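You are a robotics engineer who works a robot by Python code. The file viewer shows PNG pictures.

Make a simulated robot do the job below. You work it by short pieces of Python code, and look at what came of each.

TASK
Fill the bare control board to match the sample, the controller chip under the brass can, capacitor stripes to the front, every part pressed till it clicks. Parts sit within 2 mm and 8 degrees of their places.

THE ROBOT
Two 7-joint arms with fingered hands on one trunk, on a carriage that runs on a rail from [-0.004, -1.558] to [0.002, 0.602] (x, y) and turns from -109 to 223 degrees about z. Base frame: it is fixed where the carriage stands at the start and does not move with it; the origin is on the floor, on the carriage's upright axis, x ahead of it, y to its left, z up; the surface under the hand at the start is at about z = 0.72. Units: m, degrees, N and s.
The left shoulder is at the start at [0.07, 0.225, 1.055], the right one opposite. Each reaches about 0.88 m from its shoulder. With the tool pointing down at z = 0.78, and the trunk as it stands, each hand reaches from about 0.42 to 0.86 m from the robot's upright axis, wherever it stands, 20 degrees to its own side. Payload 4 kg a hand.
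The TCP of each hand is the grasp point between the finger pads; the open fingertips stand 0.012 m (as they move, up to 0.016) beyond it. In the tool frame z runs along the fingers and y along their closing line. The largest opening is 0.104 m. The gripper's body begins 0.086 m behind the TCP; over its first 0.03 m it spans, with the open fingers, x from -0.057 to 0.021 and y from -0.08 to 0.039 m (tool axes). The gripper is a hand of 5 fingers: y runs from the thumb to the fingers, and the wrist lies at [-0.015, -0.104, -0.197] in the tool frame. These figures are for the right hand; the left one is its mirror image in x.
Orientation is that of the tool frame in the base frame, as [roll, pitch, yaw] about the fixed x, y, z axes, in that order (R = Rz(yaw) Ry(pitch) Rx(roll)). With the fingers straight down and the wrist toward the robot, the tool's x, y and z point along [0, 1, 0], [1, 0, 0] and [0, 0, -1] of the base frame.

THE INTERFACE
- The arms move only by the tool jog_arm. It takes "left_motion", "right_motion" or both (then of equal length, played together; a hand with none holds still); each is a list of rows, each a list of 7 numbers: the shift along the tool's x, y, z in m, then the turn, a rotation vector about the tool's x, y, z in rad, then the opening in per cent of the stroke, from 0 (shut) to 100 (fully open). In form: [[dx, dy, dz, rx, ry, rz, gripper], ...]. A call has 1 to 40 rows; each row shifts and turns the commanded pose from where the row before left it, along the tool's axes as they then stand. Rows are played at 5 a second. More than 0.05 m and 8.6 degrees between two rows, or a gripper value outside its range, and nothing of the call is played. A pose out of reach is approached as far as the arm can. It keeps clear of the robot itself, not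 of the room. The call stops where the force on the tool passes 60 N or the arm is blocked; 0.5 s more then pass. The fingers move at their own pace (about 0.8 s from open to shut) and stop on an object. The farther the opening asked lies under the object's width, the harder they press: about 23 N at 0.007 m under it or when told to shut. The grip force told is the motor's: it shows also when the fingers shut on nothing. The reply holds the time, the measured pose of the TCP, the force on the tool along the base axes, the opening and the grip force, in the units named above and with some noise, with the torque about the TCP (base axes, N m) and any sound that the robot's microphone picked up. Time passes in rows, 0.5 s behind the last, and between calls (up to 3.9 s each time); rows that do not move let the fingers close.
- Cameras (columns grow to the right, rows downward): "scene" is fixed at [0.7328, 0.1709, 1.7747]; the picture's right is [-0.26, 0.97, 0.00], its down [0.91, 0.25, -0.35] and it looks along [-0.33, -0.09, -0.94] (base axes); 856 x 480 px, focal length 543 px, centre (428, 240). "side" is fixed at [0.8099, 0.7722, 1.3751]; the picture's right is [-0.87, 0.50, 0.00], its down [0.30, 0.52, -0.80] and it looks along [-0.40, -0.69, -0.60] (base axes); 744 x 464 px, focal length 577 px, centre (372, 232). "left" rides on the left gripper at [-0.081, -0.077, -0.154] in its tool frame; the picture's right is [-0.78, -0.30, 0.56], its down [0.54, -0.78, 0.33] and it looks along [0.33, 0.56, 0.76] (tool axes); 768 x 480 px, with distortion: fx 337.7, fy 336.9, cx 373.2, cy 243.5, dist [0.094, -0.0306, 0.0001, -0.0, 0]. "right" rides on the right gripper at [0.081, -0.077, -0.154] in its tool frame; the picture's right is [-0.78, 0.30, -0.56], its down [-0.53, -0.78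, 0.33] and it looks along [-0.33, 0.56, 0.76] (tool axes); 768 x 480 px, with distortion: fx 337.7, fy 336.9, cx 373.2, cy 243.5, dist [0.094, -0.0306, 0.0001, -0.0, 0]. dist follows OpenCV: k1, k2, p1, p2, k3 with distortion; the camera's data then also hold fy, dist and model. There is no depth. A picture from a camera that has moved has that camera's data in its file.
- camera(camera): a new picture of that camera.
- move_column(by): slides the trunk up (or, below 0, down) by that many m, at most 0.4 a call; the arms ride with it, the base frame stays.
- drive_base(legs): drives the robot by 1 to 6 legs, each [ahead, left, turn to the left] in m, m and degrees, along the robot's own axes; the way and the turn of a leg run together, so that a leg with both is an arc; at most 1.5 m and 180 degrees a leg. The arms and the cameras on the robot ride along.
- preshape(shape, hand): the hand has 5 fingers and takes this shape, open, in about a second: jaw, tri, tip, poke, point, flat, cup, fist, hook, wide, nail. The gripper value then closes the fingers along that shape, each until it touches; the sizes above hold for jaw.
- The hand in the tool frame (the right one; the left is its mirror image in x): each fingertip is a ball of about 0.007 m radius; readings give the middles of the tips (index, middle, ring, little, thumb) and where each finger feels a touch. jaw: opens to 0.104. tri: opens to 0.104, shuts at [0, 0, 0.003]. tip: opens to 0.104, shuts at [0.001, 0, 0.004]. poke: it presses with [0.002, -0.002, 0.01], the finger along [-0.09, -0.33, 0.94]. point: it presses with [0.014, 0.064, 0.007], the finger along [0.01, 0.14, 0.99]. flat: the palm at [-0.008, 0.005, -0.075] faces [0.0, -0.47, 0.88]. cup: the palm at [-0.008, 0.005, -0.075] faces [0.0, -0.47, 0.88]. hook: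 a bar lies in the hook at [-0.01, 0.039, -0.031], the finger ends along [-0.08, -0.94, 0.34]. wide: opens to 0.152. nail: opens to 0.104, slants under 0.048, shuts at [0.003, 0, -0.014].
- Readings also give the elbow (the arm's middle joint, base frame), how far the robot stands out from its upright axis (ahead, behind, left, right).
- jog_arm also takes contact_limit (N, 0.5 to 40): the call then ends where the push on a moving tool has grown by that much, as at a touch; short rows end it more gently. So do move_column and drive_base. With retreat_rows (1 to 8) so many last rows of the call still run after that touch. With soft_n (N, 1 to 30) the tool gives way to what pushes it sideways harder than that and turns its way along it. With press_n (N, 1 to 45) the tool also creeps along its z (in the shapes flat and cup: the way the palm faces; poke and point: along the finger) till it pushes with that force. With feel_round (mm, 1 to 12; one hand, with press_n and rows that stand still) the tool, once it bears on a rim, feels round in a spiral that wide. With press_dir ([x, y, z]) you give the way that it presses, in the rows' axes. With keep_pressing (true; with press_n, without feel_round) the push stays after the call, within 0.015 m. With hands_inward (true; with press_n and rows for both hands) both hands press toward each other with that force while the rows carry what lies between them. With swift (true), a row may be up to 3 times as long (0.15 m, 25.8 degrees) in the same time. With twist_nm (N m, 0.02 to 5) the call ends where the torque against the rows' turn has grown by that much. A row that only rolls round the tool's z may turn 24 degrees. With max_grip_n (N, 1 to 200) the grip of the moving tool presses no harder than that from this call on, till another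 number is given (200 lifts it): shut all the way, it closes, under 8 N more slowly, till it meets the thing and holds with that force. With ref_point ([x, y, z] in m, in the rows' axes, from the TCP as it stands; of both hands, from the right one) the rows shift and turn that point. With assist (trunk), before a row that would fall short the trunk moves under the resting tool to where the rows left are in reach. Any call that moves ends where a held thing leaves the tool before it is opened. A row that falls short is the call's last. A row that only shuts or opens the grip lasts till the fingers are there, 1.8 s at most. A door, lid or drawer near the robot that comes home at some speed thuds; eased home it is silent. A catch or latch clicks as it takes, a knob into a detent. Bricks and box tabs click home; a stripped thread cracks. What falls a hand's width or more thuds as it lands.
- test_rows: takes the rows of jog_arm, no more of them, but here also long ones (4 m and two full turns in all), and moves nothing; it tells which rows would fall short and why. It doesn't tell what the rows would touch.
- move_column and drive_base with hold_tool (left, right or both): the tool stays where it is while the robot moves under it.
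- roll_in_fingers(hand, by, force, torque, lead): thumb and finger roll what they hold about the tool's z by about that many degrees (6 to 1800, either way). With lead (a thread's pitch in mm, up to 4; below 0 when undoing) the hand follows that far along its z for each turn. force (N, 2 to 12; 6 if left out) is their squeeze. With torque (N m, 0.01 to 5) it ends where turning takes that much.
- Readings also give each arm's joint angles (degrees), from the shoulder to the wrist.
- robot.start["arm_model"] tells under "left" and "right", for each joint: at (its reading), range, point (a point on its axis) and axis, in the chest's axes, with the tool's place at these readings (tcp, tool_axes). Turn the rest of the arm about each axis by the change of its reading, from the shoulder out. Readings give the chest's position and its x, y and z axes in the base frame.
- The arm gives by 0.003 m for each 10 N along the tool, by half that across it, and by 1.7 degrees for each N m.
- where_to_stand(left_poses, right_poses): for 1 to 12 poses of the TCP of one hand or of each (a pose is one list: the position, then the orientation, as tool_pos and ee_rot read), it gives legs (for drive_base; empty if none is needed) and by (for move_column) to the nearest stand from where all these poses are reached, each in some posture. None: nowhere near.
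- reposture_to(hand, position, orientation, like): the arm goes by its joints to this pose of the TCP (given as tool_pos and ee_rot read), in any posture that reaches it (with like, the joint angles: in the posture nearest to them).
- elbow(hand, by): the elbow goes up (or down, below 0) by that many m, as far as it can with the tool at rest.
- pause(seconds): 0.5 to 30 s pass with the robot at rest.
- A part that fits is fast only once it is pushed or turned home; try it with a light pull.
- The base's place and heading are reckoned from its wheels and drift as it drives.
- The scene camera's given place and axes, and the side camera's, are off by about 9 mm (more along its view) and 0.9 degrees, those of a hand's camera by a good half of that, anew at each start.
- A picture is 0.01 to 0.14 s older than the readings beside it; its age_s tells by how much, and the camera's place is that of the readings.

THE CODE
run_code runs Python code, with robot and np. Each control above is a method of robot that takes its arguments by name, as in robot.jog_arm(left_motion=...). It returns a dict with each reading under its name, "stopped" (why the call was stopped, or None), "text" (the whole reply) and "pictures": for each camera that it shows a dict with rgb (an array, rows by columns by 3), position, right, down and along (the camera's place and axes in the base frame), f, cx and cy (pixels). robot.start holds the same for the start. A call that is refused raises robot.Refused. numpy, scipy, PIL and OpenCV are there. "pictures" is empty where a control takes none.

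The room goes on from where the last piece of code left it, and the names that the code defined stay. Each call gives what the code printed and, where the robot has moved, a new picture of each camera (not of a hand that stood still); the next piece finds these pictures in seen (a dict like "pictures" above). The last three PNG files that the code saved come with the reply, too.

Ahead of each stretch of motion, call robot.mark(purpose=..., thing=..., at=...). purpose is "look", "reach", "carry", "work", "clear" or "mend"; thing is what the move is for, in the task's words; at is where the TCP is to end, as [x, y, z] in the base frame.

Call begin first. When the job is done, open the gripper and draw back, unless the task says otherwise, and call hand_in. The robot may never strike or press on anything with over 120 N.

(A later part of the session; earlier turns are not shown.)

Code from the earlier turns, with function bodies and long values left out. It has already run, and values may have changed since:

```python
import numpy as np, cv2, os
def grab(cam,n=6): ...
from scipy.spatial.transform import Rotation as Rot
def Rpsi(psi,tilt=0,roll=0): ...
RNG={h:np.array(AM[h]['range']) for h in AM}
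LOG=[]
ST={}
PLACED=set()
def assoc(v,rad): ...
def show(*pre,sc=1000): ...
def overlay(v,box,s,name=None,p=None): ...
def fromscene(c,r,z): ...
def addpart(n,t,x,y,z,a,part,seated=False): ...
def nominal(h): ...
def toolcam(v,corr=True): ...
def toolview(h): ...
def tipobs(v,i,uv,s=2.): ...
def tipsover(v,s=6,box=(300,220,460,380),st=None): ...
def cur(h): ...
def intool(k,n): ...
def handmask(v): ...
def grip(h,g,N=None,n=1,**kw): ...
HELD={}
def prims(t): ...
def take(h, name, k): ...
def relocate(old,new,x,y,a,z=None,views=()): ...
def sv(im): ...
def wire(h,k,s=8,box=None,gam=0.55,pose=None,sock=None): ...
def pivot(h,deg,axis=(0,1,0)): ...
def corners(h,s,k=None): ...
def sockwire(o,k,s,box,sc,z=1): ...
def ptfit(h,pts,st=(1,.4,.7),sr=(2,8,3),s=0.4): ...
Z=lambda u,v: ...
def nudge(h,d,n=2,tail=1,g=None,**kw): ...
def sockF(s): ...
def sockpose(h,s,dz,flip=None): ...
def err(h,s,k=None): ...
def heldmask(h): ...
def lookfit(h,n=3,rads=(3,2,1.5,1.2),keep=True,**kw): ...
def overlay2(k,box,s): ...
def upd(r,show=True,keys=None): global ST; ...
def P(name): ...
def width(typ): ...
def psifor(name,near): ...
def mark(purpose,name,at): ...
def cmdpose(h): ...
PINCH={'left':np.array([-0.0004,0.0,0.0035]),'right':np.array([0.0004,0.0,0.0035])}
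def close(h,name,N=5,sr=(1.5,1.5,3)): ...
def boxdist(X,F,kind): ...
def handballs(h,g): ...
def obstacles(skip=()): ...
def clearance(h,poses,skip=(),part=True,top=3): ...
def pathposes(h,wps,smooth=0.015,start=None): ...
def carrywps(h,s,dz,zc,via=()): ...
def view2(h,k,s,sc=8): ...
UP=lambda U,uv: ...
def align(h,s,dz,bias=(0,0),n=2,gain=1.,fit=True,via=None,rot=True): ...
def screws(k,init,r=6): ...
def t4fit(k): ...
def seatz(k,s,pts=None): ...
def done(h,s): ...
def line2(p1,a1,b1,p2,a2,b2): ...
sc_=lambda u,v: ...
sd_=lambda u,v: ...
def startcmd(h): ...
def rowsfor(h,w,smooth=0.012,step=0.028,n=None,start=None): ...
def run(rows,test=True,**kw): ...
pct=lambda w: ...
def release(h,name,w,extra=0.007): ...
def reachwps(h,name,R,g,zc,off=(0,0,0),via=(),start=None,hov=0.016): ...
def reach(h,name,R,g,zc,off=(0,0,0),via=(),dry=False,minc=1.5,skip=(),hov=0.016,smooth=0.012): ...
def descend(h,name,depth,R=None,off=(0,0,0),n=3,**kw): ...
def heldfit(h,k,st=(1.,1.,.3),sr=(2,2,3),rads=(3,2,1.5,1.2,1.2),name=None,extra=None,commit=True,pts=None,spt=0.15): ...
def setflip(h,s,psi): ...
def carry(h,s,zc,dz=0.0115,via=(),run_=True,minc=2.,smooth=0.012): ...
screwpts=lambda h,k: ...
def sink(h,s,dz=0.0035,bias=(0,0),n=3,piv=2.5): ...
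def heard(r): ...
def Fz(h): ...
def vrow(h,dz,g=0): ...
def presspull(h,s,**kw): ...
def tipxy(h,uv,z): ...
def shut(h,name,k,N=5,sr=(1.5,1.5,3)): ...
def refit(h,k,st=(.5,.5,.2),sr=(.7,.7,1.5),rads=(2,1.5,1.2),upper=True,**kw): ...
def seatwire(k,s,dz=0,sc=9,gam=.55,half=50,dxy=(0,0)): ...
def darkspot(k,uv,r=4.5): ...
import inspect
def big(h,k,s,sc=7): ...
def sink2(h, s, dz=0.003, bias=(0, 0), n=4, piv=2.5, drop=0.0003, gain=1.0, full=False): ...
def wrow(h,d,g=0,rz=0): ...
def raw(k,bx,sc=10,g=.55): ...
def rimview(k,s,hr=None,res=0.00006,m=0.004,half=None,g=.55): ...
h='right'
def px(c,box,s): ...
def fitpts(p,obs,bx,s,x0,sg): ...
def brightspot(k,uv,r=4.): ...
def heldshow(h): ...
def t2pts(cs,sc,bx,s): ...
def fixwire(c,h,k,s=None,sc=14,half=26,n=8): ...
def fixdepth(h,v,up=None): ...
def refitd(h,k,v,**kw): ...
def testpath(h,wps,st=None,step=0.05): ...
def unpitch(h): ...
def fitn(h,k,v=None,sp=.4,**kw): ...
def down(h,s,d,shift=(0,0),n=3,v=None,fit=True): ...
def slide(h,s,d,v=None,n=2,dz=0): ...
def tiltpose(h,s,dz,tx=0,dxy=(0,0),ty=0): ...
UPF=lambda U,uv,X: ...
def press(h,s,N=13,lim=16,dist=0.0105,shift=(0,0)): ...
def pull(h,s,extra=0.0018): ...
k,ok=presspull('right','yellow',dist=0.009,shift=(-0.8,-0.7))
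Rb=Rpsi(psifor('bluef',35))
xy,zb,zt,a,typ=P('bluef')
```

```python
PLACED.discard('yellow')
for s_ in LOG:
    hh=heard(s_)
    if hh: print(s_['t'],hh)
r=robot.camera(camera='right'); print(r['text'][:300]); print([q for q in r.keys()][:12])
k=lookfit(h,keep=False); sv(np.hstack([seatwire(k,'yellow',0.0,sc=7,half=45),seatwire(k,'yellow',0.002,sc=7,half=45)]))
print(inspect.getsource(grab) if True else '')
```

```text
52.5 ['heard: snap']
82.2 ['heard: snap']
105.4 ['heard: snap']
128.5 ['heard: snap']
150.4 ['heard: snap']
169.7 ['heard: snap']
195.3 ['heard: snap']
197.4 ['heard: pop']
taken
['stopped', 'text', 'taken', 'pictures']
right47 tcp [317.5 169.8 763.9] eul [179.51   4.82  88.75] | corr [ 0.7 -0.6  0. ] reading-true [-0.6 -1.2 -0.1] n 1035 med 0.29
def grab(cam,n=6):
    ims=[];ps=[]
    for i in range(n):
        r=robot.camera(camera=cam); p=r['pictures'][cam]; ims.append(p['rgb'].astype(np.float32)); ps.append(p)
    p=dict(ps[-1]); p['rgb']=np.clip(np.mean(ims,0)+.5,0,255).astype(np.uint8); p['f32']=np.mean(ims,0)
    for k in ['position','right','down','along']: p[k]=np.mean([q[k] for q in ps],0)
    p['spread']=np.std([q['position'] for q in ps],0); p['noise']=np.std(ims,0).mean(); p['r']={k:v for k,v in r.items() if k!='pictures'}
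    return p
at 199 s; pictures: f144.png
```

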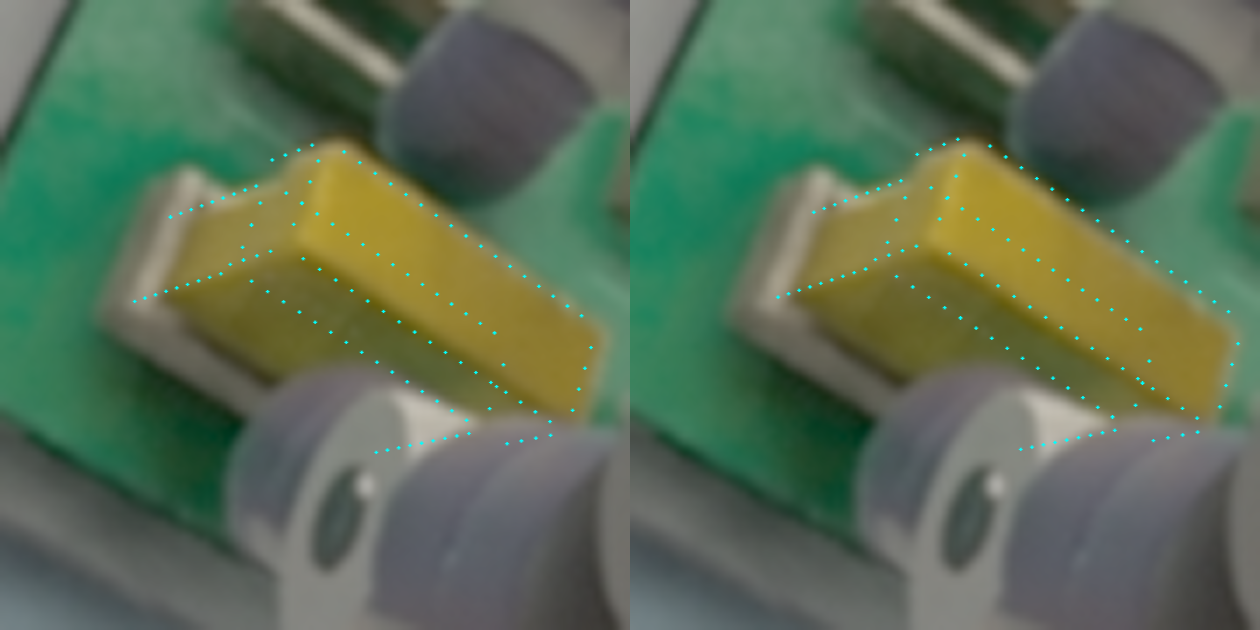

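```python
mark('mend','yellow',cur(h)[0]+[0,0,0.003])
t,R=toolcam(k); F=sockF('yellow'); Rp=Rot.from_euler('z',F[3]).as_matrix()
HELD[h]=dict(name='yellow',typ='fuse',p=R.T@(F[:3]+[0,0,0.0018]-t),R=R.T@Rp,flip=0); heldshow(h)
run({h:[wrow(h,(0.5,-0.5,0.3),g=0)]},test=False,max_grip_n=5)
if ST['right_grasp_force']<3: grip(h,0,5)
run({h:[wrow(h,(0,0,1.5))]*2+[[0]*7]*2},test=False)
k=lookfit(h,keep=False); heldfit(h,k,st=(.8,.8,.6),sr=(2,3,2),rads=(3,2,1.5,1.2,1.2),extra=UPF); err(h,'yellow'); sv(view2(h,k,'yellow'))
```

```text
held yellow bottom [ 0.63 -0.73 21.64] turned since grasp (part axes) [0. 0. 0.]
t 200.4 | right pos [0.3167, 0.169, 0.7649] rot [179.5, 4.9, 88.7] F [0.1, 0.5, -0.3] w 0.0082 gf 5.7 tips [0.0008, 0.0102, 0.0039] [0.0002, -0.0109, 0.0018] touch [[0.001, 0.005, 0.0033], None, None, None, [0.0011, -0.0035, 0.0032]] || right joints allow a turn about the tool's z of: [0.0, -170.0]
t 201.4 | right pos [0.3179, 0.1683, 0.7678] rot [179.5, 4.9, 88.7] F [-0.37, 0.07, -0.23] w 0.0062 gf 4.8 tips [0.0008, 0.0102, 0.0039] [0.0, -0.0105, 0.0028] touch [[0.0005, 0.0052, 0.0042], None, None, None, [0.0018, -0.0061, 0.0031]] || right joints allow a turn about the tool's z of: [0.0, -170.0]
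right48 tcp [318.  169.2 767.7] eul [179.47   4.84  88.76] | corr [1.6 0.2 0.7] reading-true [-0.1 -0.9  0.1] n 1066 med 0.29
heldfit d [0.62 0.17 0.09] [2.7 4.5 0.5] sd [0.3  0.31 0.52] [0.9 0.8 0.7] n 62 med 0.21
held yellow bottom [ 2.67 -1.4  21.57] turned since grasp (part axes) [ 2.6 -4.6 -0.7]
>> yellow: bottom - socket (mm) [-0.13  1.48  5.4 ] rot [ 4.5  2.5 -0.7]
at 201 s; pictures: scene, right, side, f145.png
```

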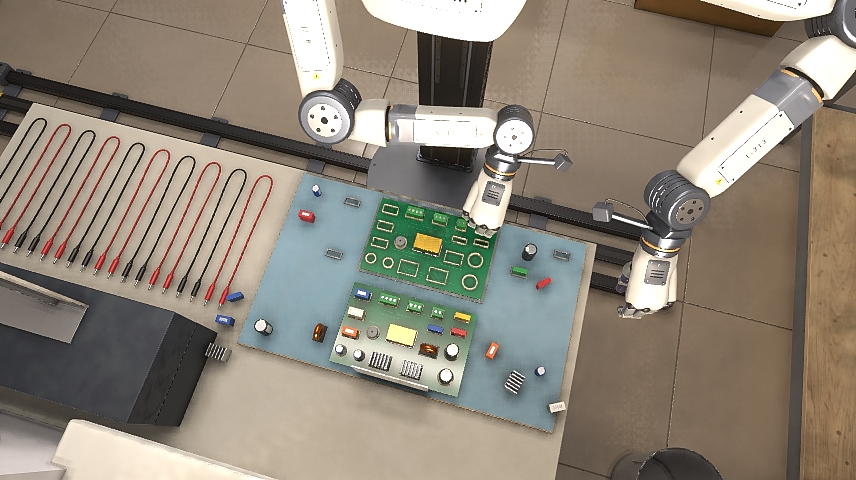

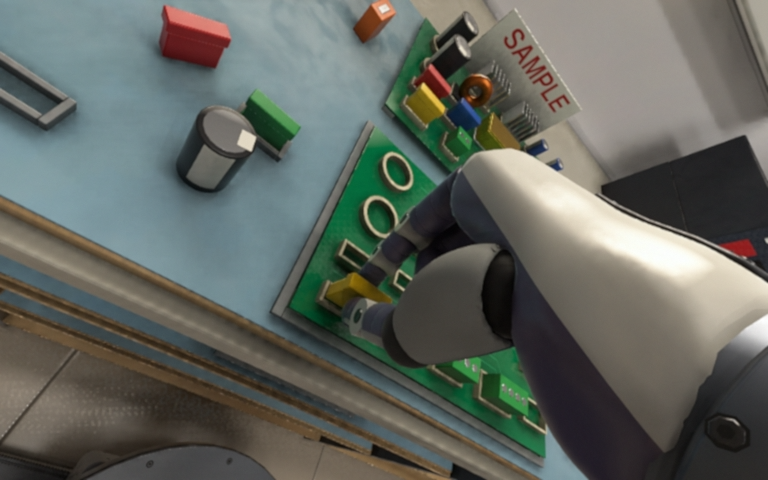

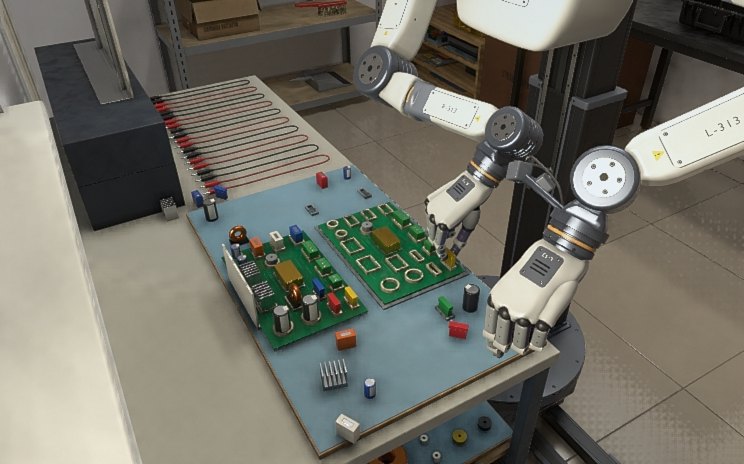

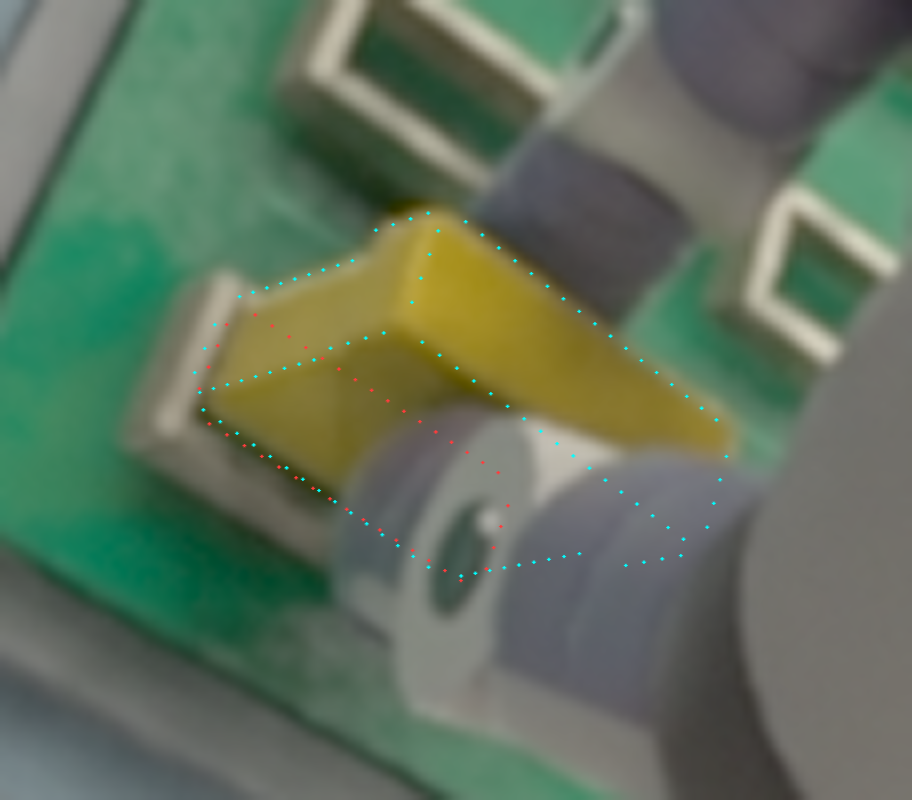

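```python
sv(np.vstack([rimview(q,'yellow') for q in ('right37','right39','right44',k)])); sv(fixwire('side',h,k,'yellow'))
```

```text
at 201 s; pictures: f146.png, f147.png
```

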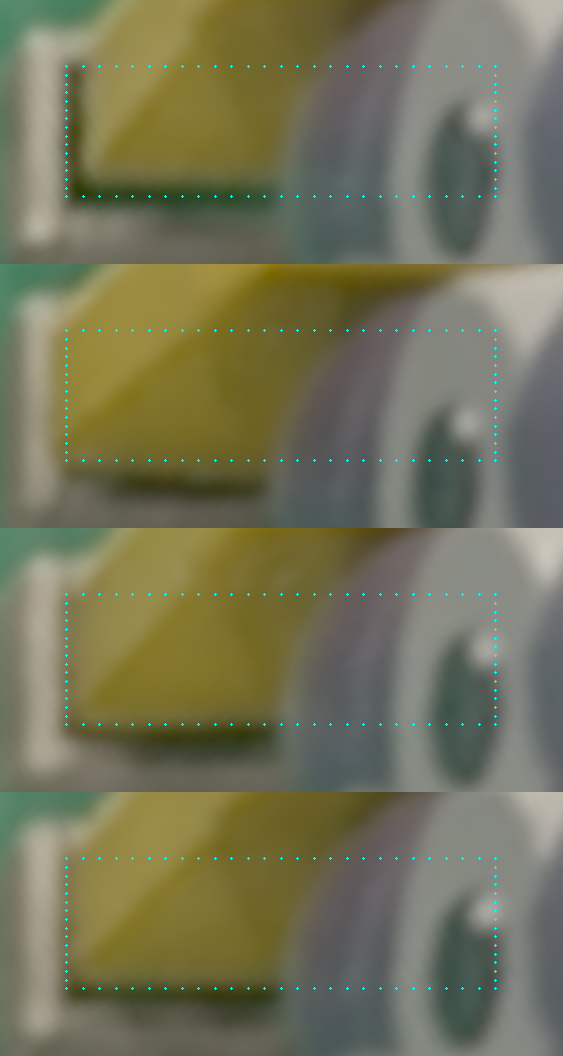

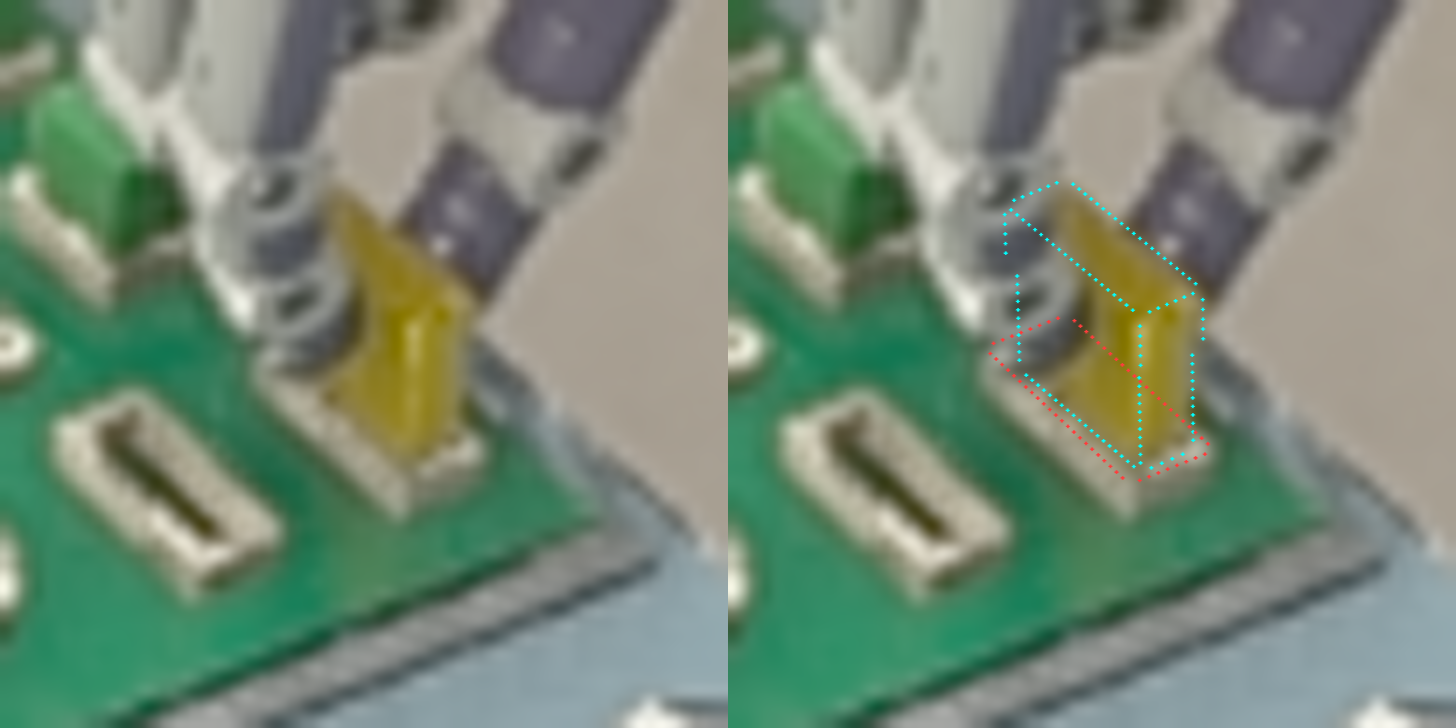

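```python
run({h:[wrow(h,(0,-0.9,0.0)),[0]*7]+[wrow(h,(0,0,-1.0))]*3+[[0]*7]*2},test=False); k=lookfit(h,keep=False)
heldfit(h,k,st=(.6,.4,.4),sr=(1,3,1.5),rads=(2,1.5,1.2,1.2),extra=UPF); err(h,'yellow'); sv(view2(h,k,'yellow'))
```

```text
t 202.9 | right pos [0.317, 0.1681, 0.7638] rot [179.5, 4.9, 88.7] F [-0.17, 0.06, 0.21] w 0.0062 gf 4.7 tips [0.0008, 0.0102, 0.0039] [0.0, -0.0105, 0.0028] touch [[0.0011, 0.005, 0.0046], None, None, None, [0.0013, -0.0048, 0.0032]] || right joints allow a turn about the tool's z of: [0.0, -170.0]
right49 tcp [317.8 168.5 764.1] eul [179.5    4.87  88.75] | corr [ 0.8 -0.5 -0.5] reading-true [-0.8 -0.4 -0.3] n 1038 med 0.27
heldfit d [ 0.14 -0.01 -0.01] [ 0.2  0.5 -0.3] sd [0.23 0.21 0.34] [0.7 0.9 0.7] n 58 med 0.28
held yellow bottom [ 2.96 -1.5  21.53] turned since grasp (part axes) [ 2.8 -5.1 -0.4]
>> yellow: bottom - socket (mm) [-0.44  1.07  1.86] rot [ 5.   2.8 -0.4]
at 203 s; pictures: scene, right, side, f148.png
```

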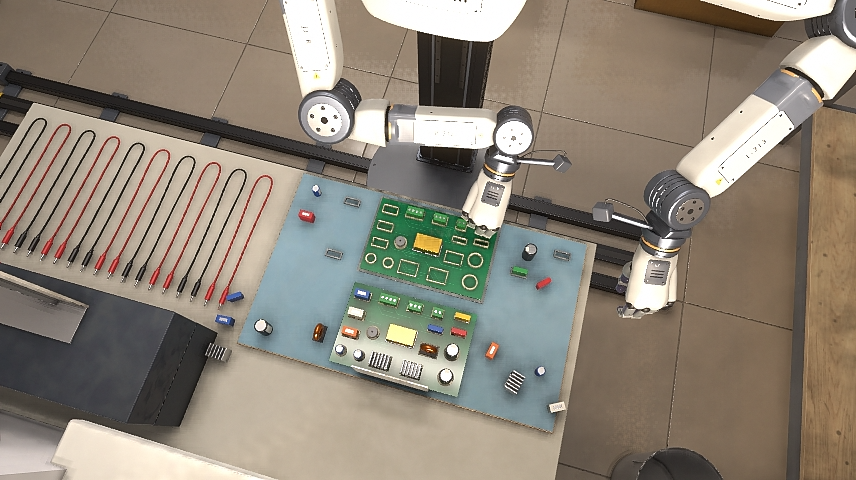

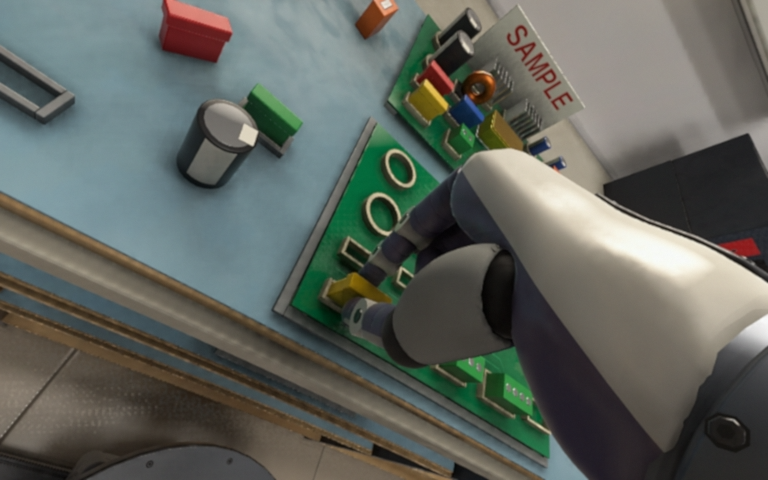

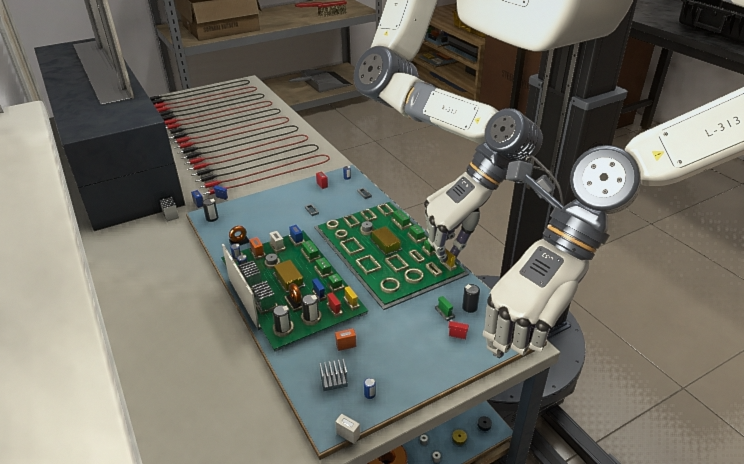

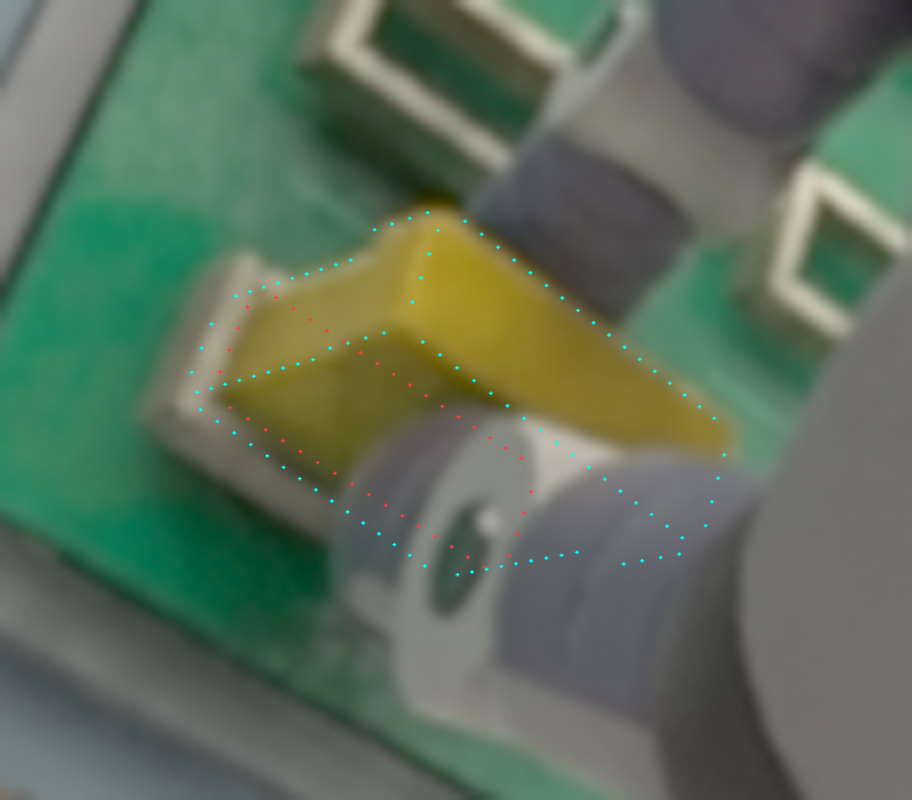

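```python
def pull(h,s,extra=0.0018,N=5):
    c,_=cmdpose(h); up=ST[h+'_tool_pos'][2]-c[2]+extra; n=max(2,int(round(up/0.003)))
    return run({h:[vrow(h,up/n)]*n+[[0]*7]*3},test=False,max_grip_n=N)
k,ok=presspull('right','yellow',dist=0.009,shift=(-0.2,0.8),N=12); print(ok)
```

```text
t 204.6 | right pos [0.3158, 0.1682, 0.7592] rot [179.4, 4.6, 88.7] F [-0.8, -0.7, 8.6] w 0.0057 gf 12.4 tips [0.0012, 0.008, 0.004] [-0.0005, -0.0086, 0.0032] touch [[0.0017, 0.0034, 0.0033], None, None, None, [-0.0007, -0.0044, 0.0013]] || right joints allow a turn about the tool's z of: [0.0, -170.0] || heard: snap
t 206.1 | right pos [0.3171, 0.1685, 0.7604] rot [179.5, 4.9, 88.8] F [-0.18, 2.1, -0.27] w 0.0043 gf 5.0 tips [0.001, 0.0109, 0.0043] [0.0008, -0.0103, 0.0024] touch [[0.0008, 0.0053, 0.002], None, None, None, [0.0013, -0.0044, 0.0022]] || right joints allow a turn about the tool's z of: [0.0, -170.0]
right50 tcp [316.9 168.9 760.1] eul [179.43   4.89  88.77] | corr [ 0.3 -0.8  0.5] reading-true [ 0.2 -0.4  0.3] n 1008 med 0.28
True
at 206 s; pictures: scene, right, side, f149.png
```

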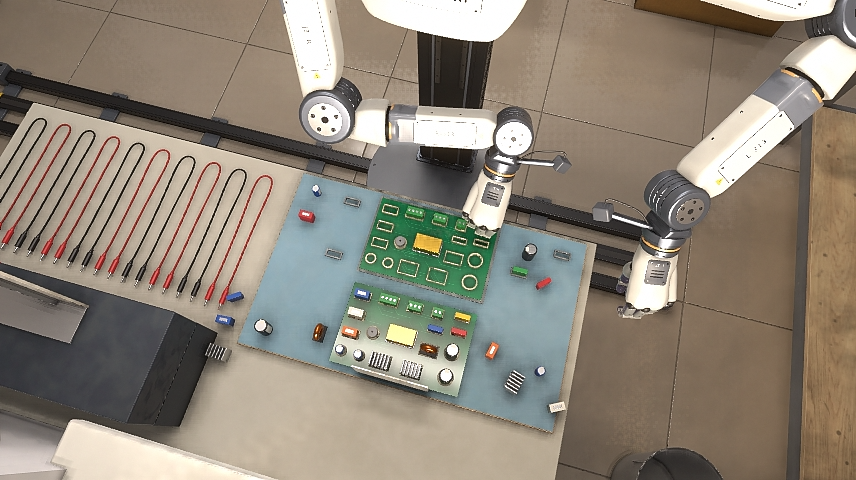

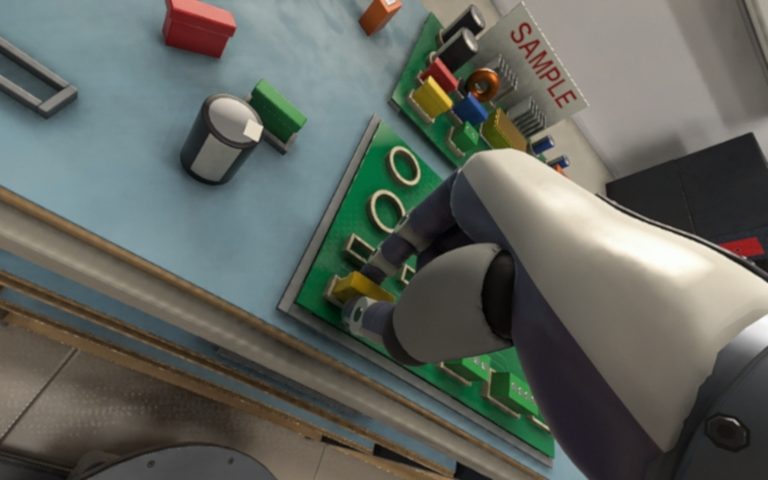

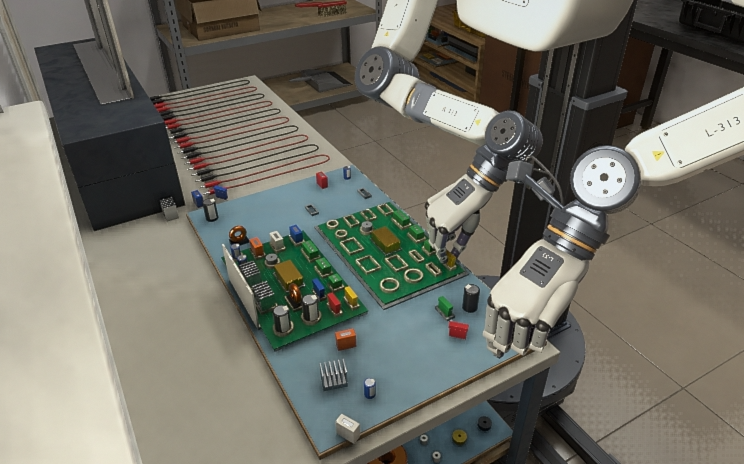

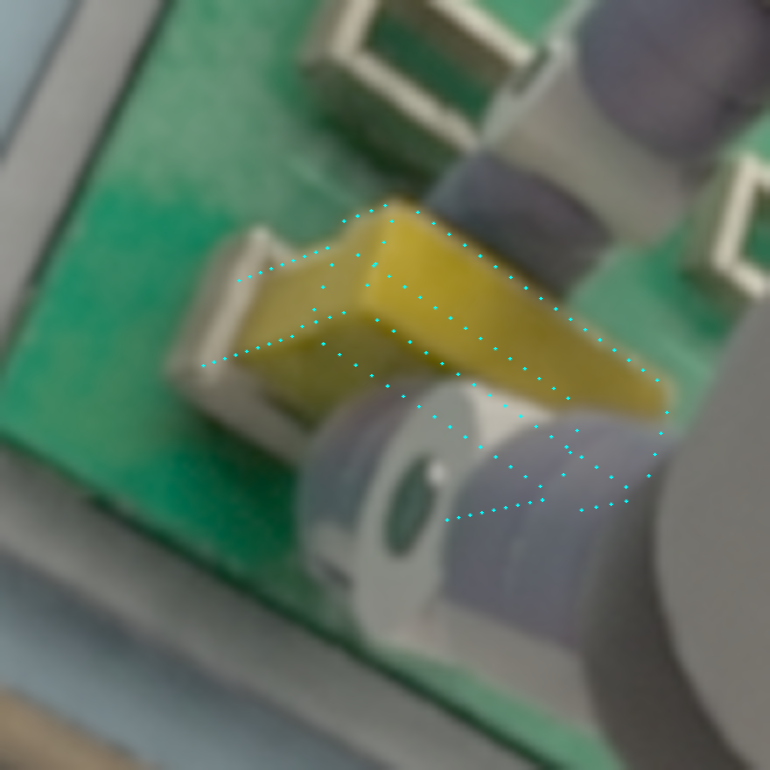

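```python
done('right','yellow'); r=release('right','yellow',0.009,0.007)
k=lookfit(h,keep=False); sv(seatwire(k,'yellow',0.0,sc=7,half=45))
if not heard(r):
    k=reach('right','bluef',Rb,pct(0.018),0.803,skip=['B_yellow'],hov=0.015)
```

```text
t 207.4 | right pos [0.3164, 0.1661, 0.7603] rot [179.5, 4.8, 88.6] F [-0.38, 0.75, -0.17] w 0.017 gf 0.1 tips [0.0006, 0.0153, 0.0043] [0.0005, -0.0166, 0.0031] touch None || right joints allow a turn about the tool's z of: [0.0, -170.0]
right51 tcp [317.2 168.2 760.1] eul [179.38   4.9   88.74] | corr [ 0.2  0.1 -0.6] reading-true [-0.8 -2.1  0.2] n 1068 med 0.28
clearance right [(8.7, 'P_bluef.top', (50, 0)), (15.4, 'mat', (0, 6)), (16.3, 'P_bluef', (50, 0))]
t 212.2 | right pos [0.5791, -0.2742, 0.7627] rot [179.9, 0.3, 125.6] F [0.4, -0.6, -0.9] w 0.0171 gf 0.1 tips [0.0, 0.0147, 0.004] [-0.0007, -0.0168, 0.0032] touch None || right joints allow a turn about the tool's z of: [0.0, 0.0]
right52 tcp [ 580.2 -274.8  762.5] eul [179.89   0.28 125.63] | corr [ 1.2 -0.7  0.4] reading-true [-1.1  0.6  0.2] n 182 med 0.21
top in tool (array([ 0.3,  1.3, 26.1]), np.float64(-180.2))
at 212 s; pictures: scene, right, side, f150.png, f151.png
```

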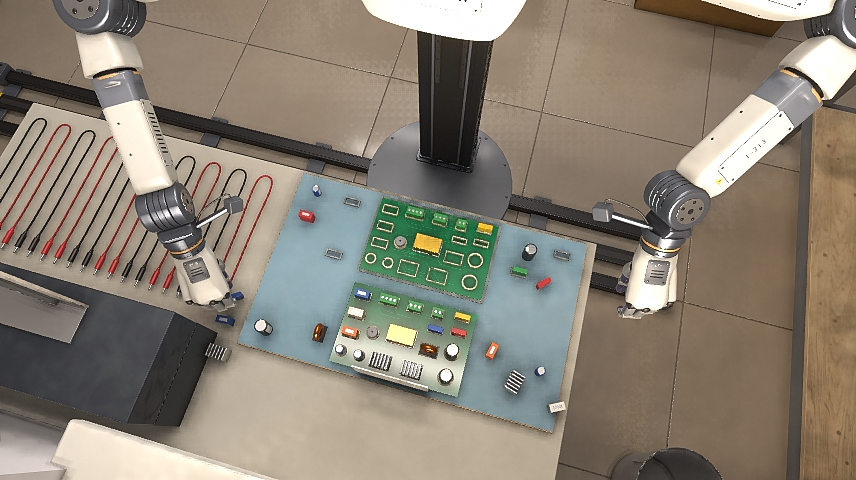

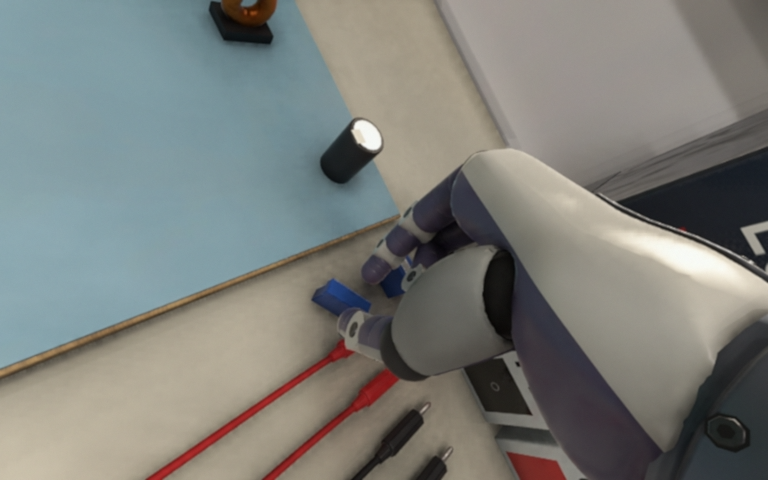

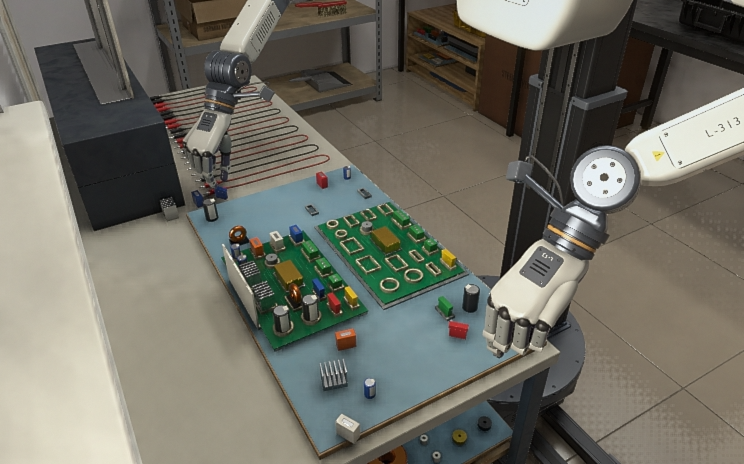

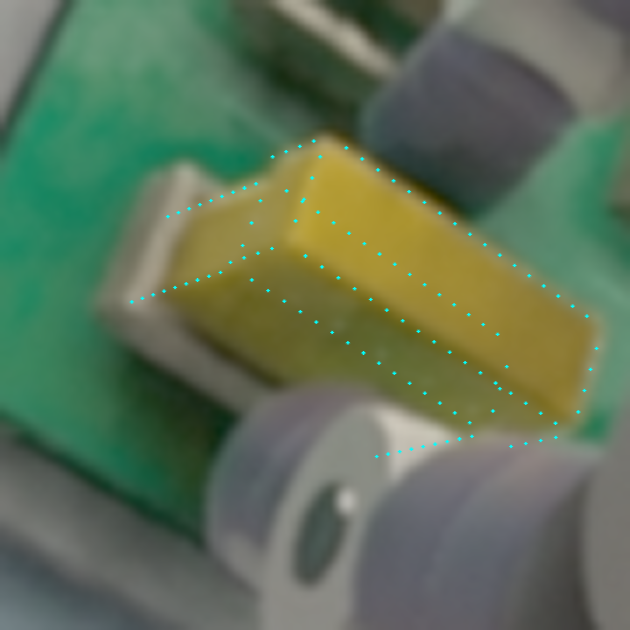

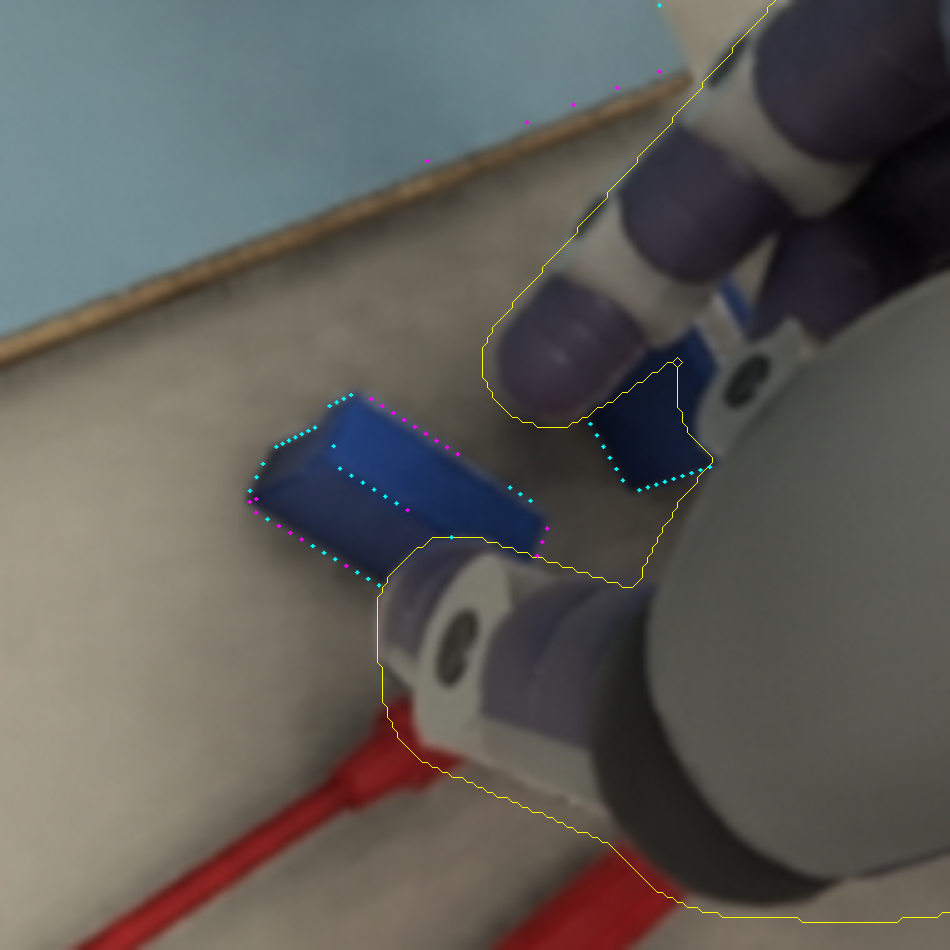

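```python
print(ST['right_joint angles'],RNG['right'].T, ST['right_elbow'], ST['chest position'])
xy,zb,zt,a,typ=P('bluef'); Rb=Rpsi(psifor('bluef',35)); F=sockF('bluef')
testpath(h,[(np.r_[xy,zt-0.002],Rb,None)])
testpath(h,[(np.r_[xy,zt-0.002],Rb,None),(np.r_[xy,0.80],Rb,0),(np.r_[F[:2],0.80],Rpsi(0),0),(np.r_[F[:2],0.758],Rpsi(0),0)])
```

```text
[60.5, 52.5, -94.7, 81.1, 77.5, -22.8, -4.3] [[ -66.  -23. -147.    2. -164. -115. -172.]
 [ 170.  147.  147.  144.  164.  115.  172.]] [0.2614, -0.4839, 1.1229] [0.0002, 0.0007, 1.2365]
every row is in reach
right fingertips at the last pose, as now bent (base frame): [[0.592, -0.266, 0.739], [0.582, -0.285, 0.79], [0.588, -0.299, 0.799], [0.594, -0.309, 0.805], [0.566, -0.285, 0.74]]
every row is in reach
right fingertips at the last pose, as now bent (base frame): [[0.368, 0.124, 0.754], [0.349, 0.116, 0.805], [0.346, 0.1, 0.814], [0.345, 0.089, 0.82], [0.336, 0.125, 0.755]]
at 212 s; pictures: scene, side
```

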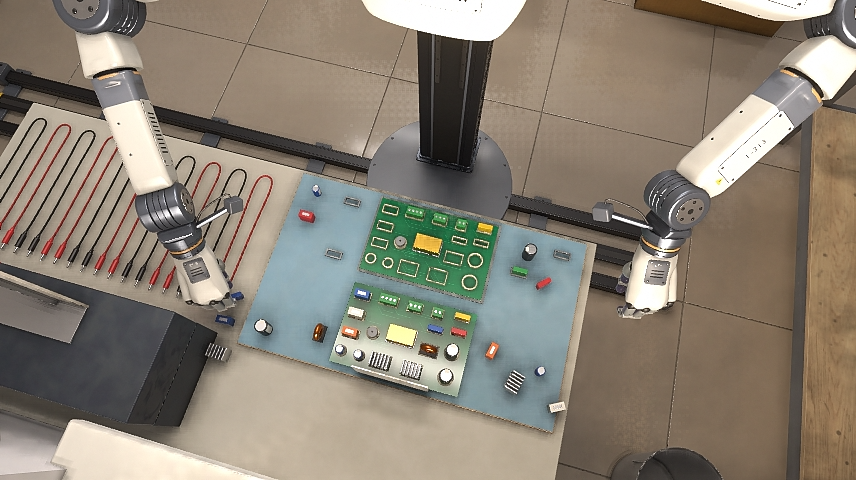

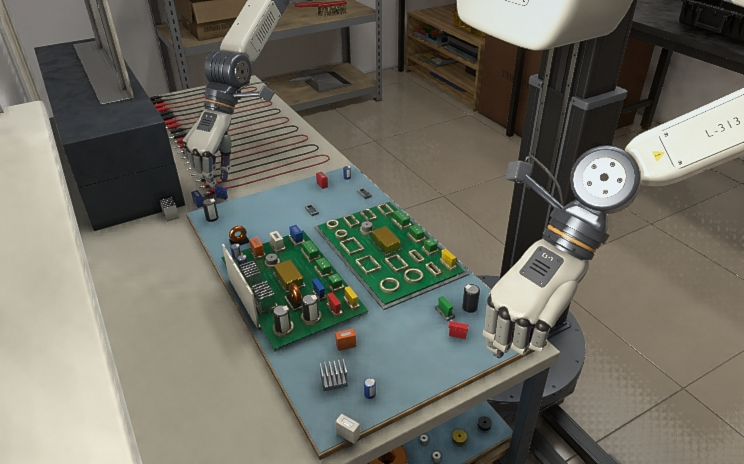

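```python
descend('right','bluef',0.0052,contact_limit=2.5)
k=lookfit('right'); print('top in tool',intool(k,'P_bluef.top'),P('bluef')); sv(overlay(k,(290,240,410,380),7))
t,R=toolcam(k); clearance(h,[(t,R,0.017)])
```

```text
clearance right [(4.0, 'plug', (50, 6)), (14.7, 'P_bluer', (50, 2)), (18.3, 'mat', (50, 2))]
t 213.4 | right pos [0.5813, -0.273, 0.7439] rot [179.9, 0.3, 125.0] F [0.6, 0.1, -0.1] w 0.0171 gf 0.1 tips [0.0, 0.0147, 0.004] [-0.0007, -0.0168, 0.0032] touch None || right joints allow a turn about the tool's z of: [0.0, 0.0]
right53 tcp [ 581.9 -273.2  743.8] eul [1.7989e+02 1.2000e-01 1.2503e+02] | corr [-0.2  0.6  0.4] reading-true [-0.6  0.2  0.1] n 190 med 0.26
top in tool (array([-0.1, -1. , -1.5]), np.float64(-179.6)) (array([ 0.58121518, -0.27383902]), np.float64(0.7205298197547647), np.float64(0.7452484072306294), np.float64(-54.57452798623547), 'fuse')
clearance right [(2.9, 'P_bluef.top', (0, 6)), (4.4, 'P_bluef', (0, 6)), (4.9, 'plug', (0, 6))]
at 213 s; pictures: scene, right, side, f152.png
```

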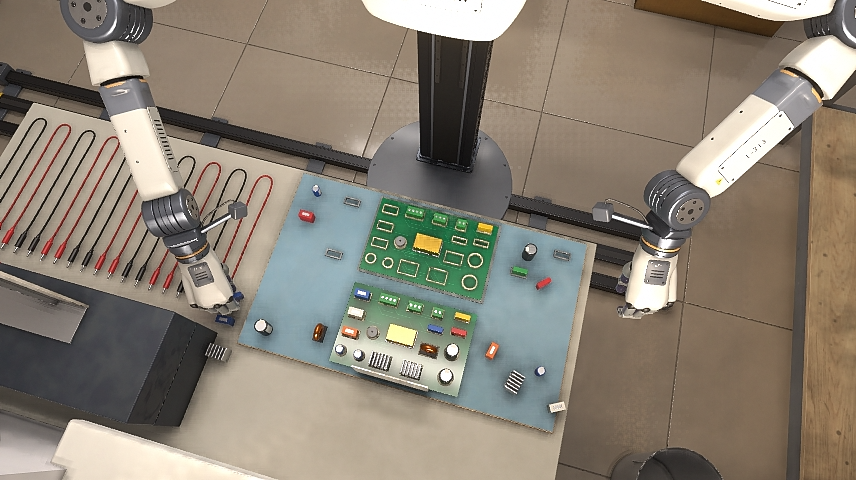

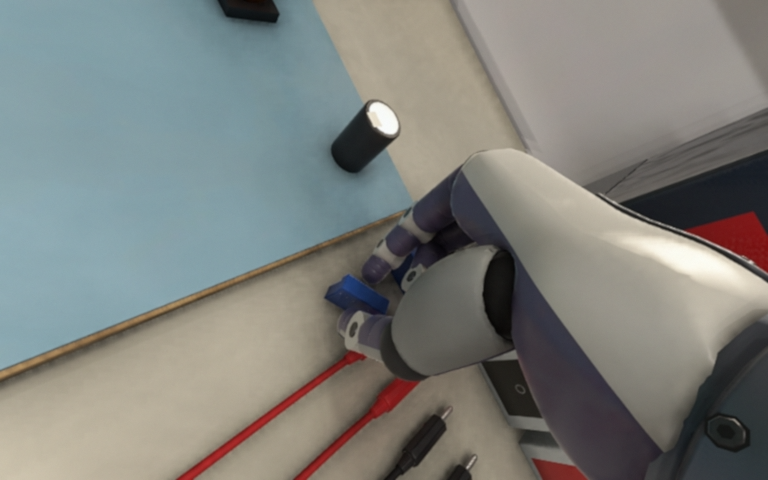

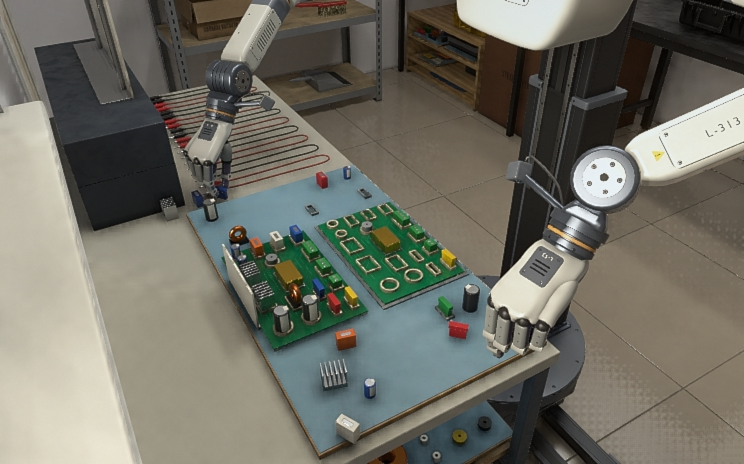

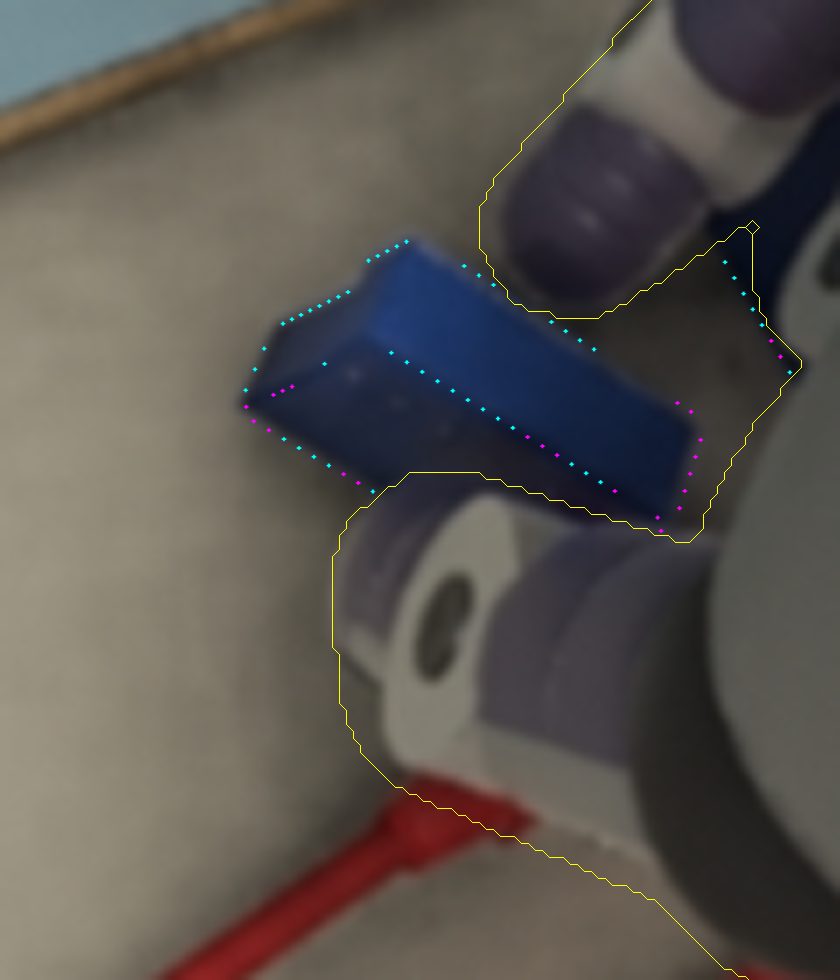

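```python
k=shut('right','bluef',k); setflip('right','bluef',0); V0=-HELD[h]['R'][:,2]@HELD[h]['p']; print(V0)
```

```text
held bluef bottom [-0.08 -1.01 23.24] turned since grasp (part axes) [0. 0. 0.]
t 214.7 | right pos [0.5811, -0.2729, 0.744] rot [179.9, 0.3, 125.0] F [0.07, -0.05, 0.05] w 0.006 gf 5.0 tips [0.0012, 0.0099, 0.0039] [0.0, -0.0104, 0.0028] touch [[0.0008, 0.0048, 0.0035], None, None, None, [-0.0002, -0.0051, 0.0032]] || right joints allow a turn about the tool's z of: [0.0, 0.0]
right54 tcp [ 582.2 -272.9  743.6] eul [1.7989e+02 1.5000e-01 1.2505e+02] | corr [ 0.1  0.8 -0. ] reading-true [-1.1 -0.   0.4] n 134 med 0.18
heldfit d [-0.82  0.84 -0.01] [ 1.2 -0.5  0.1] sd [0.15 0.14 0.2 ] [0.5 0.6 0.6] n 75 med 0.22
held bluef bottom [-1.07 -0.6  23.2 ] turned since grasp (part axes) [ 1.2  0.5 -0.1]
flip 0 psi at socket -0.3
0.023215029089193776
at 215 s; pictures: scene, right, side, f153.png
```

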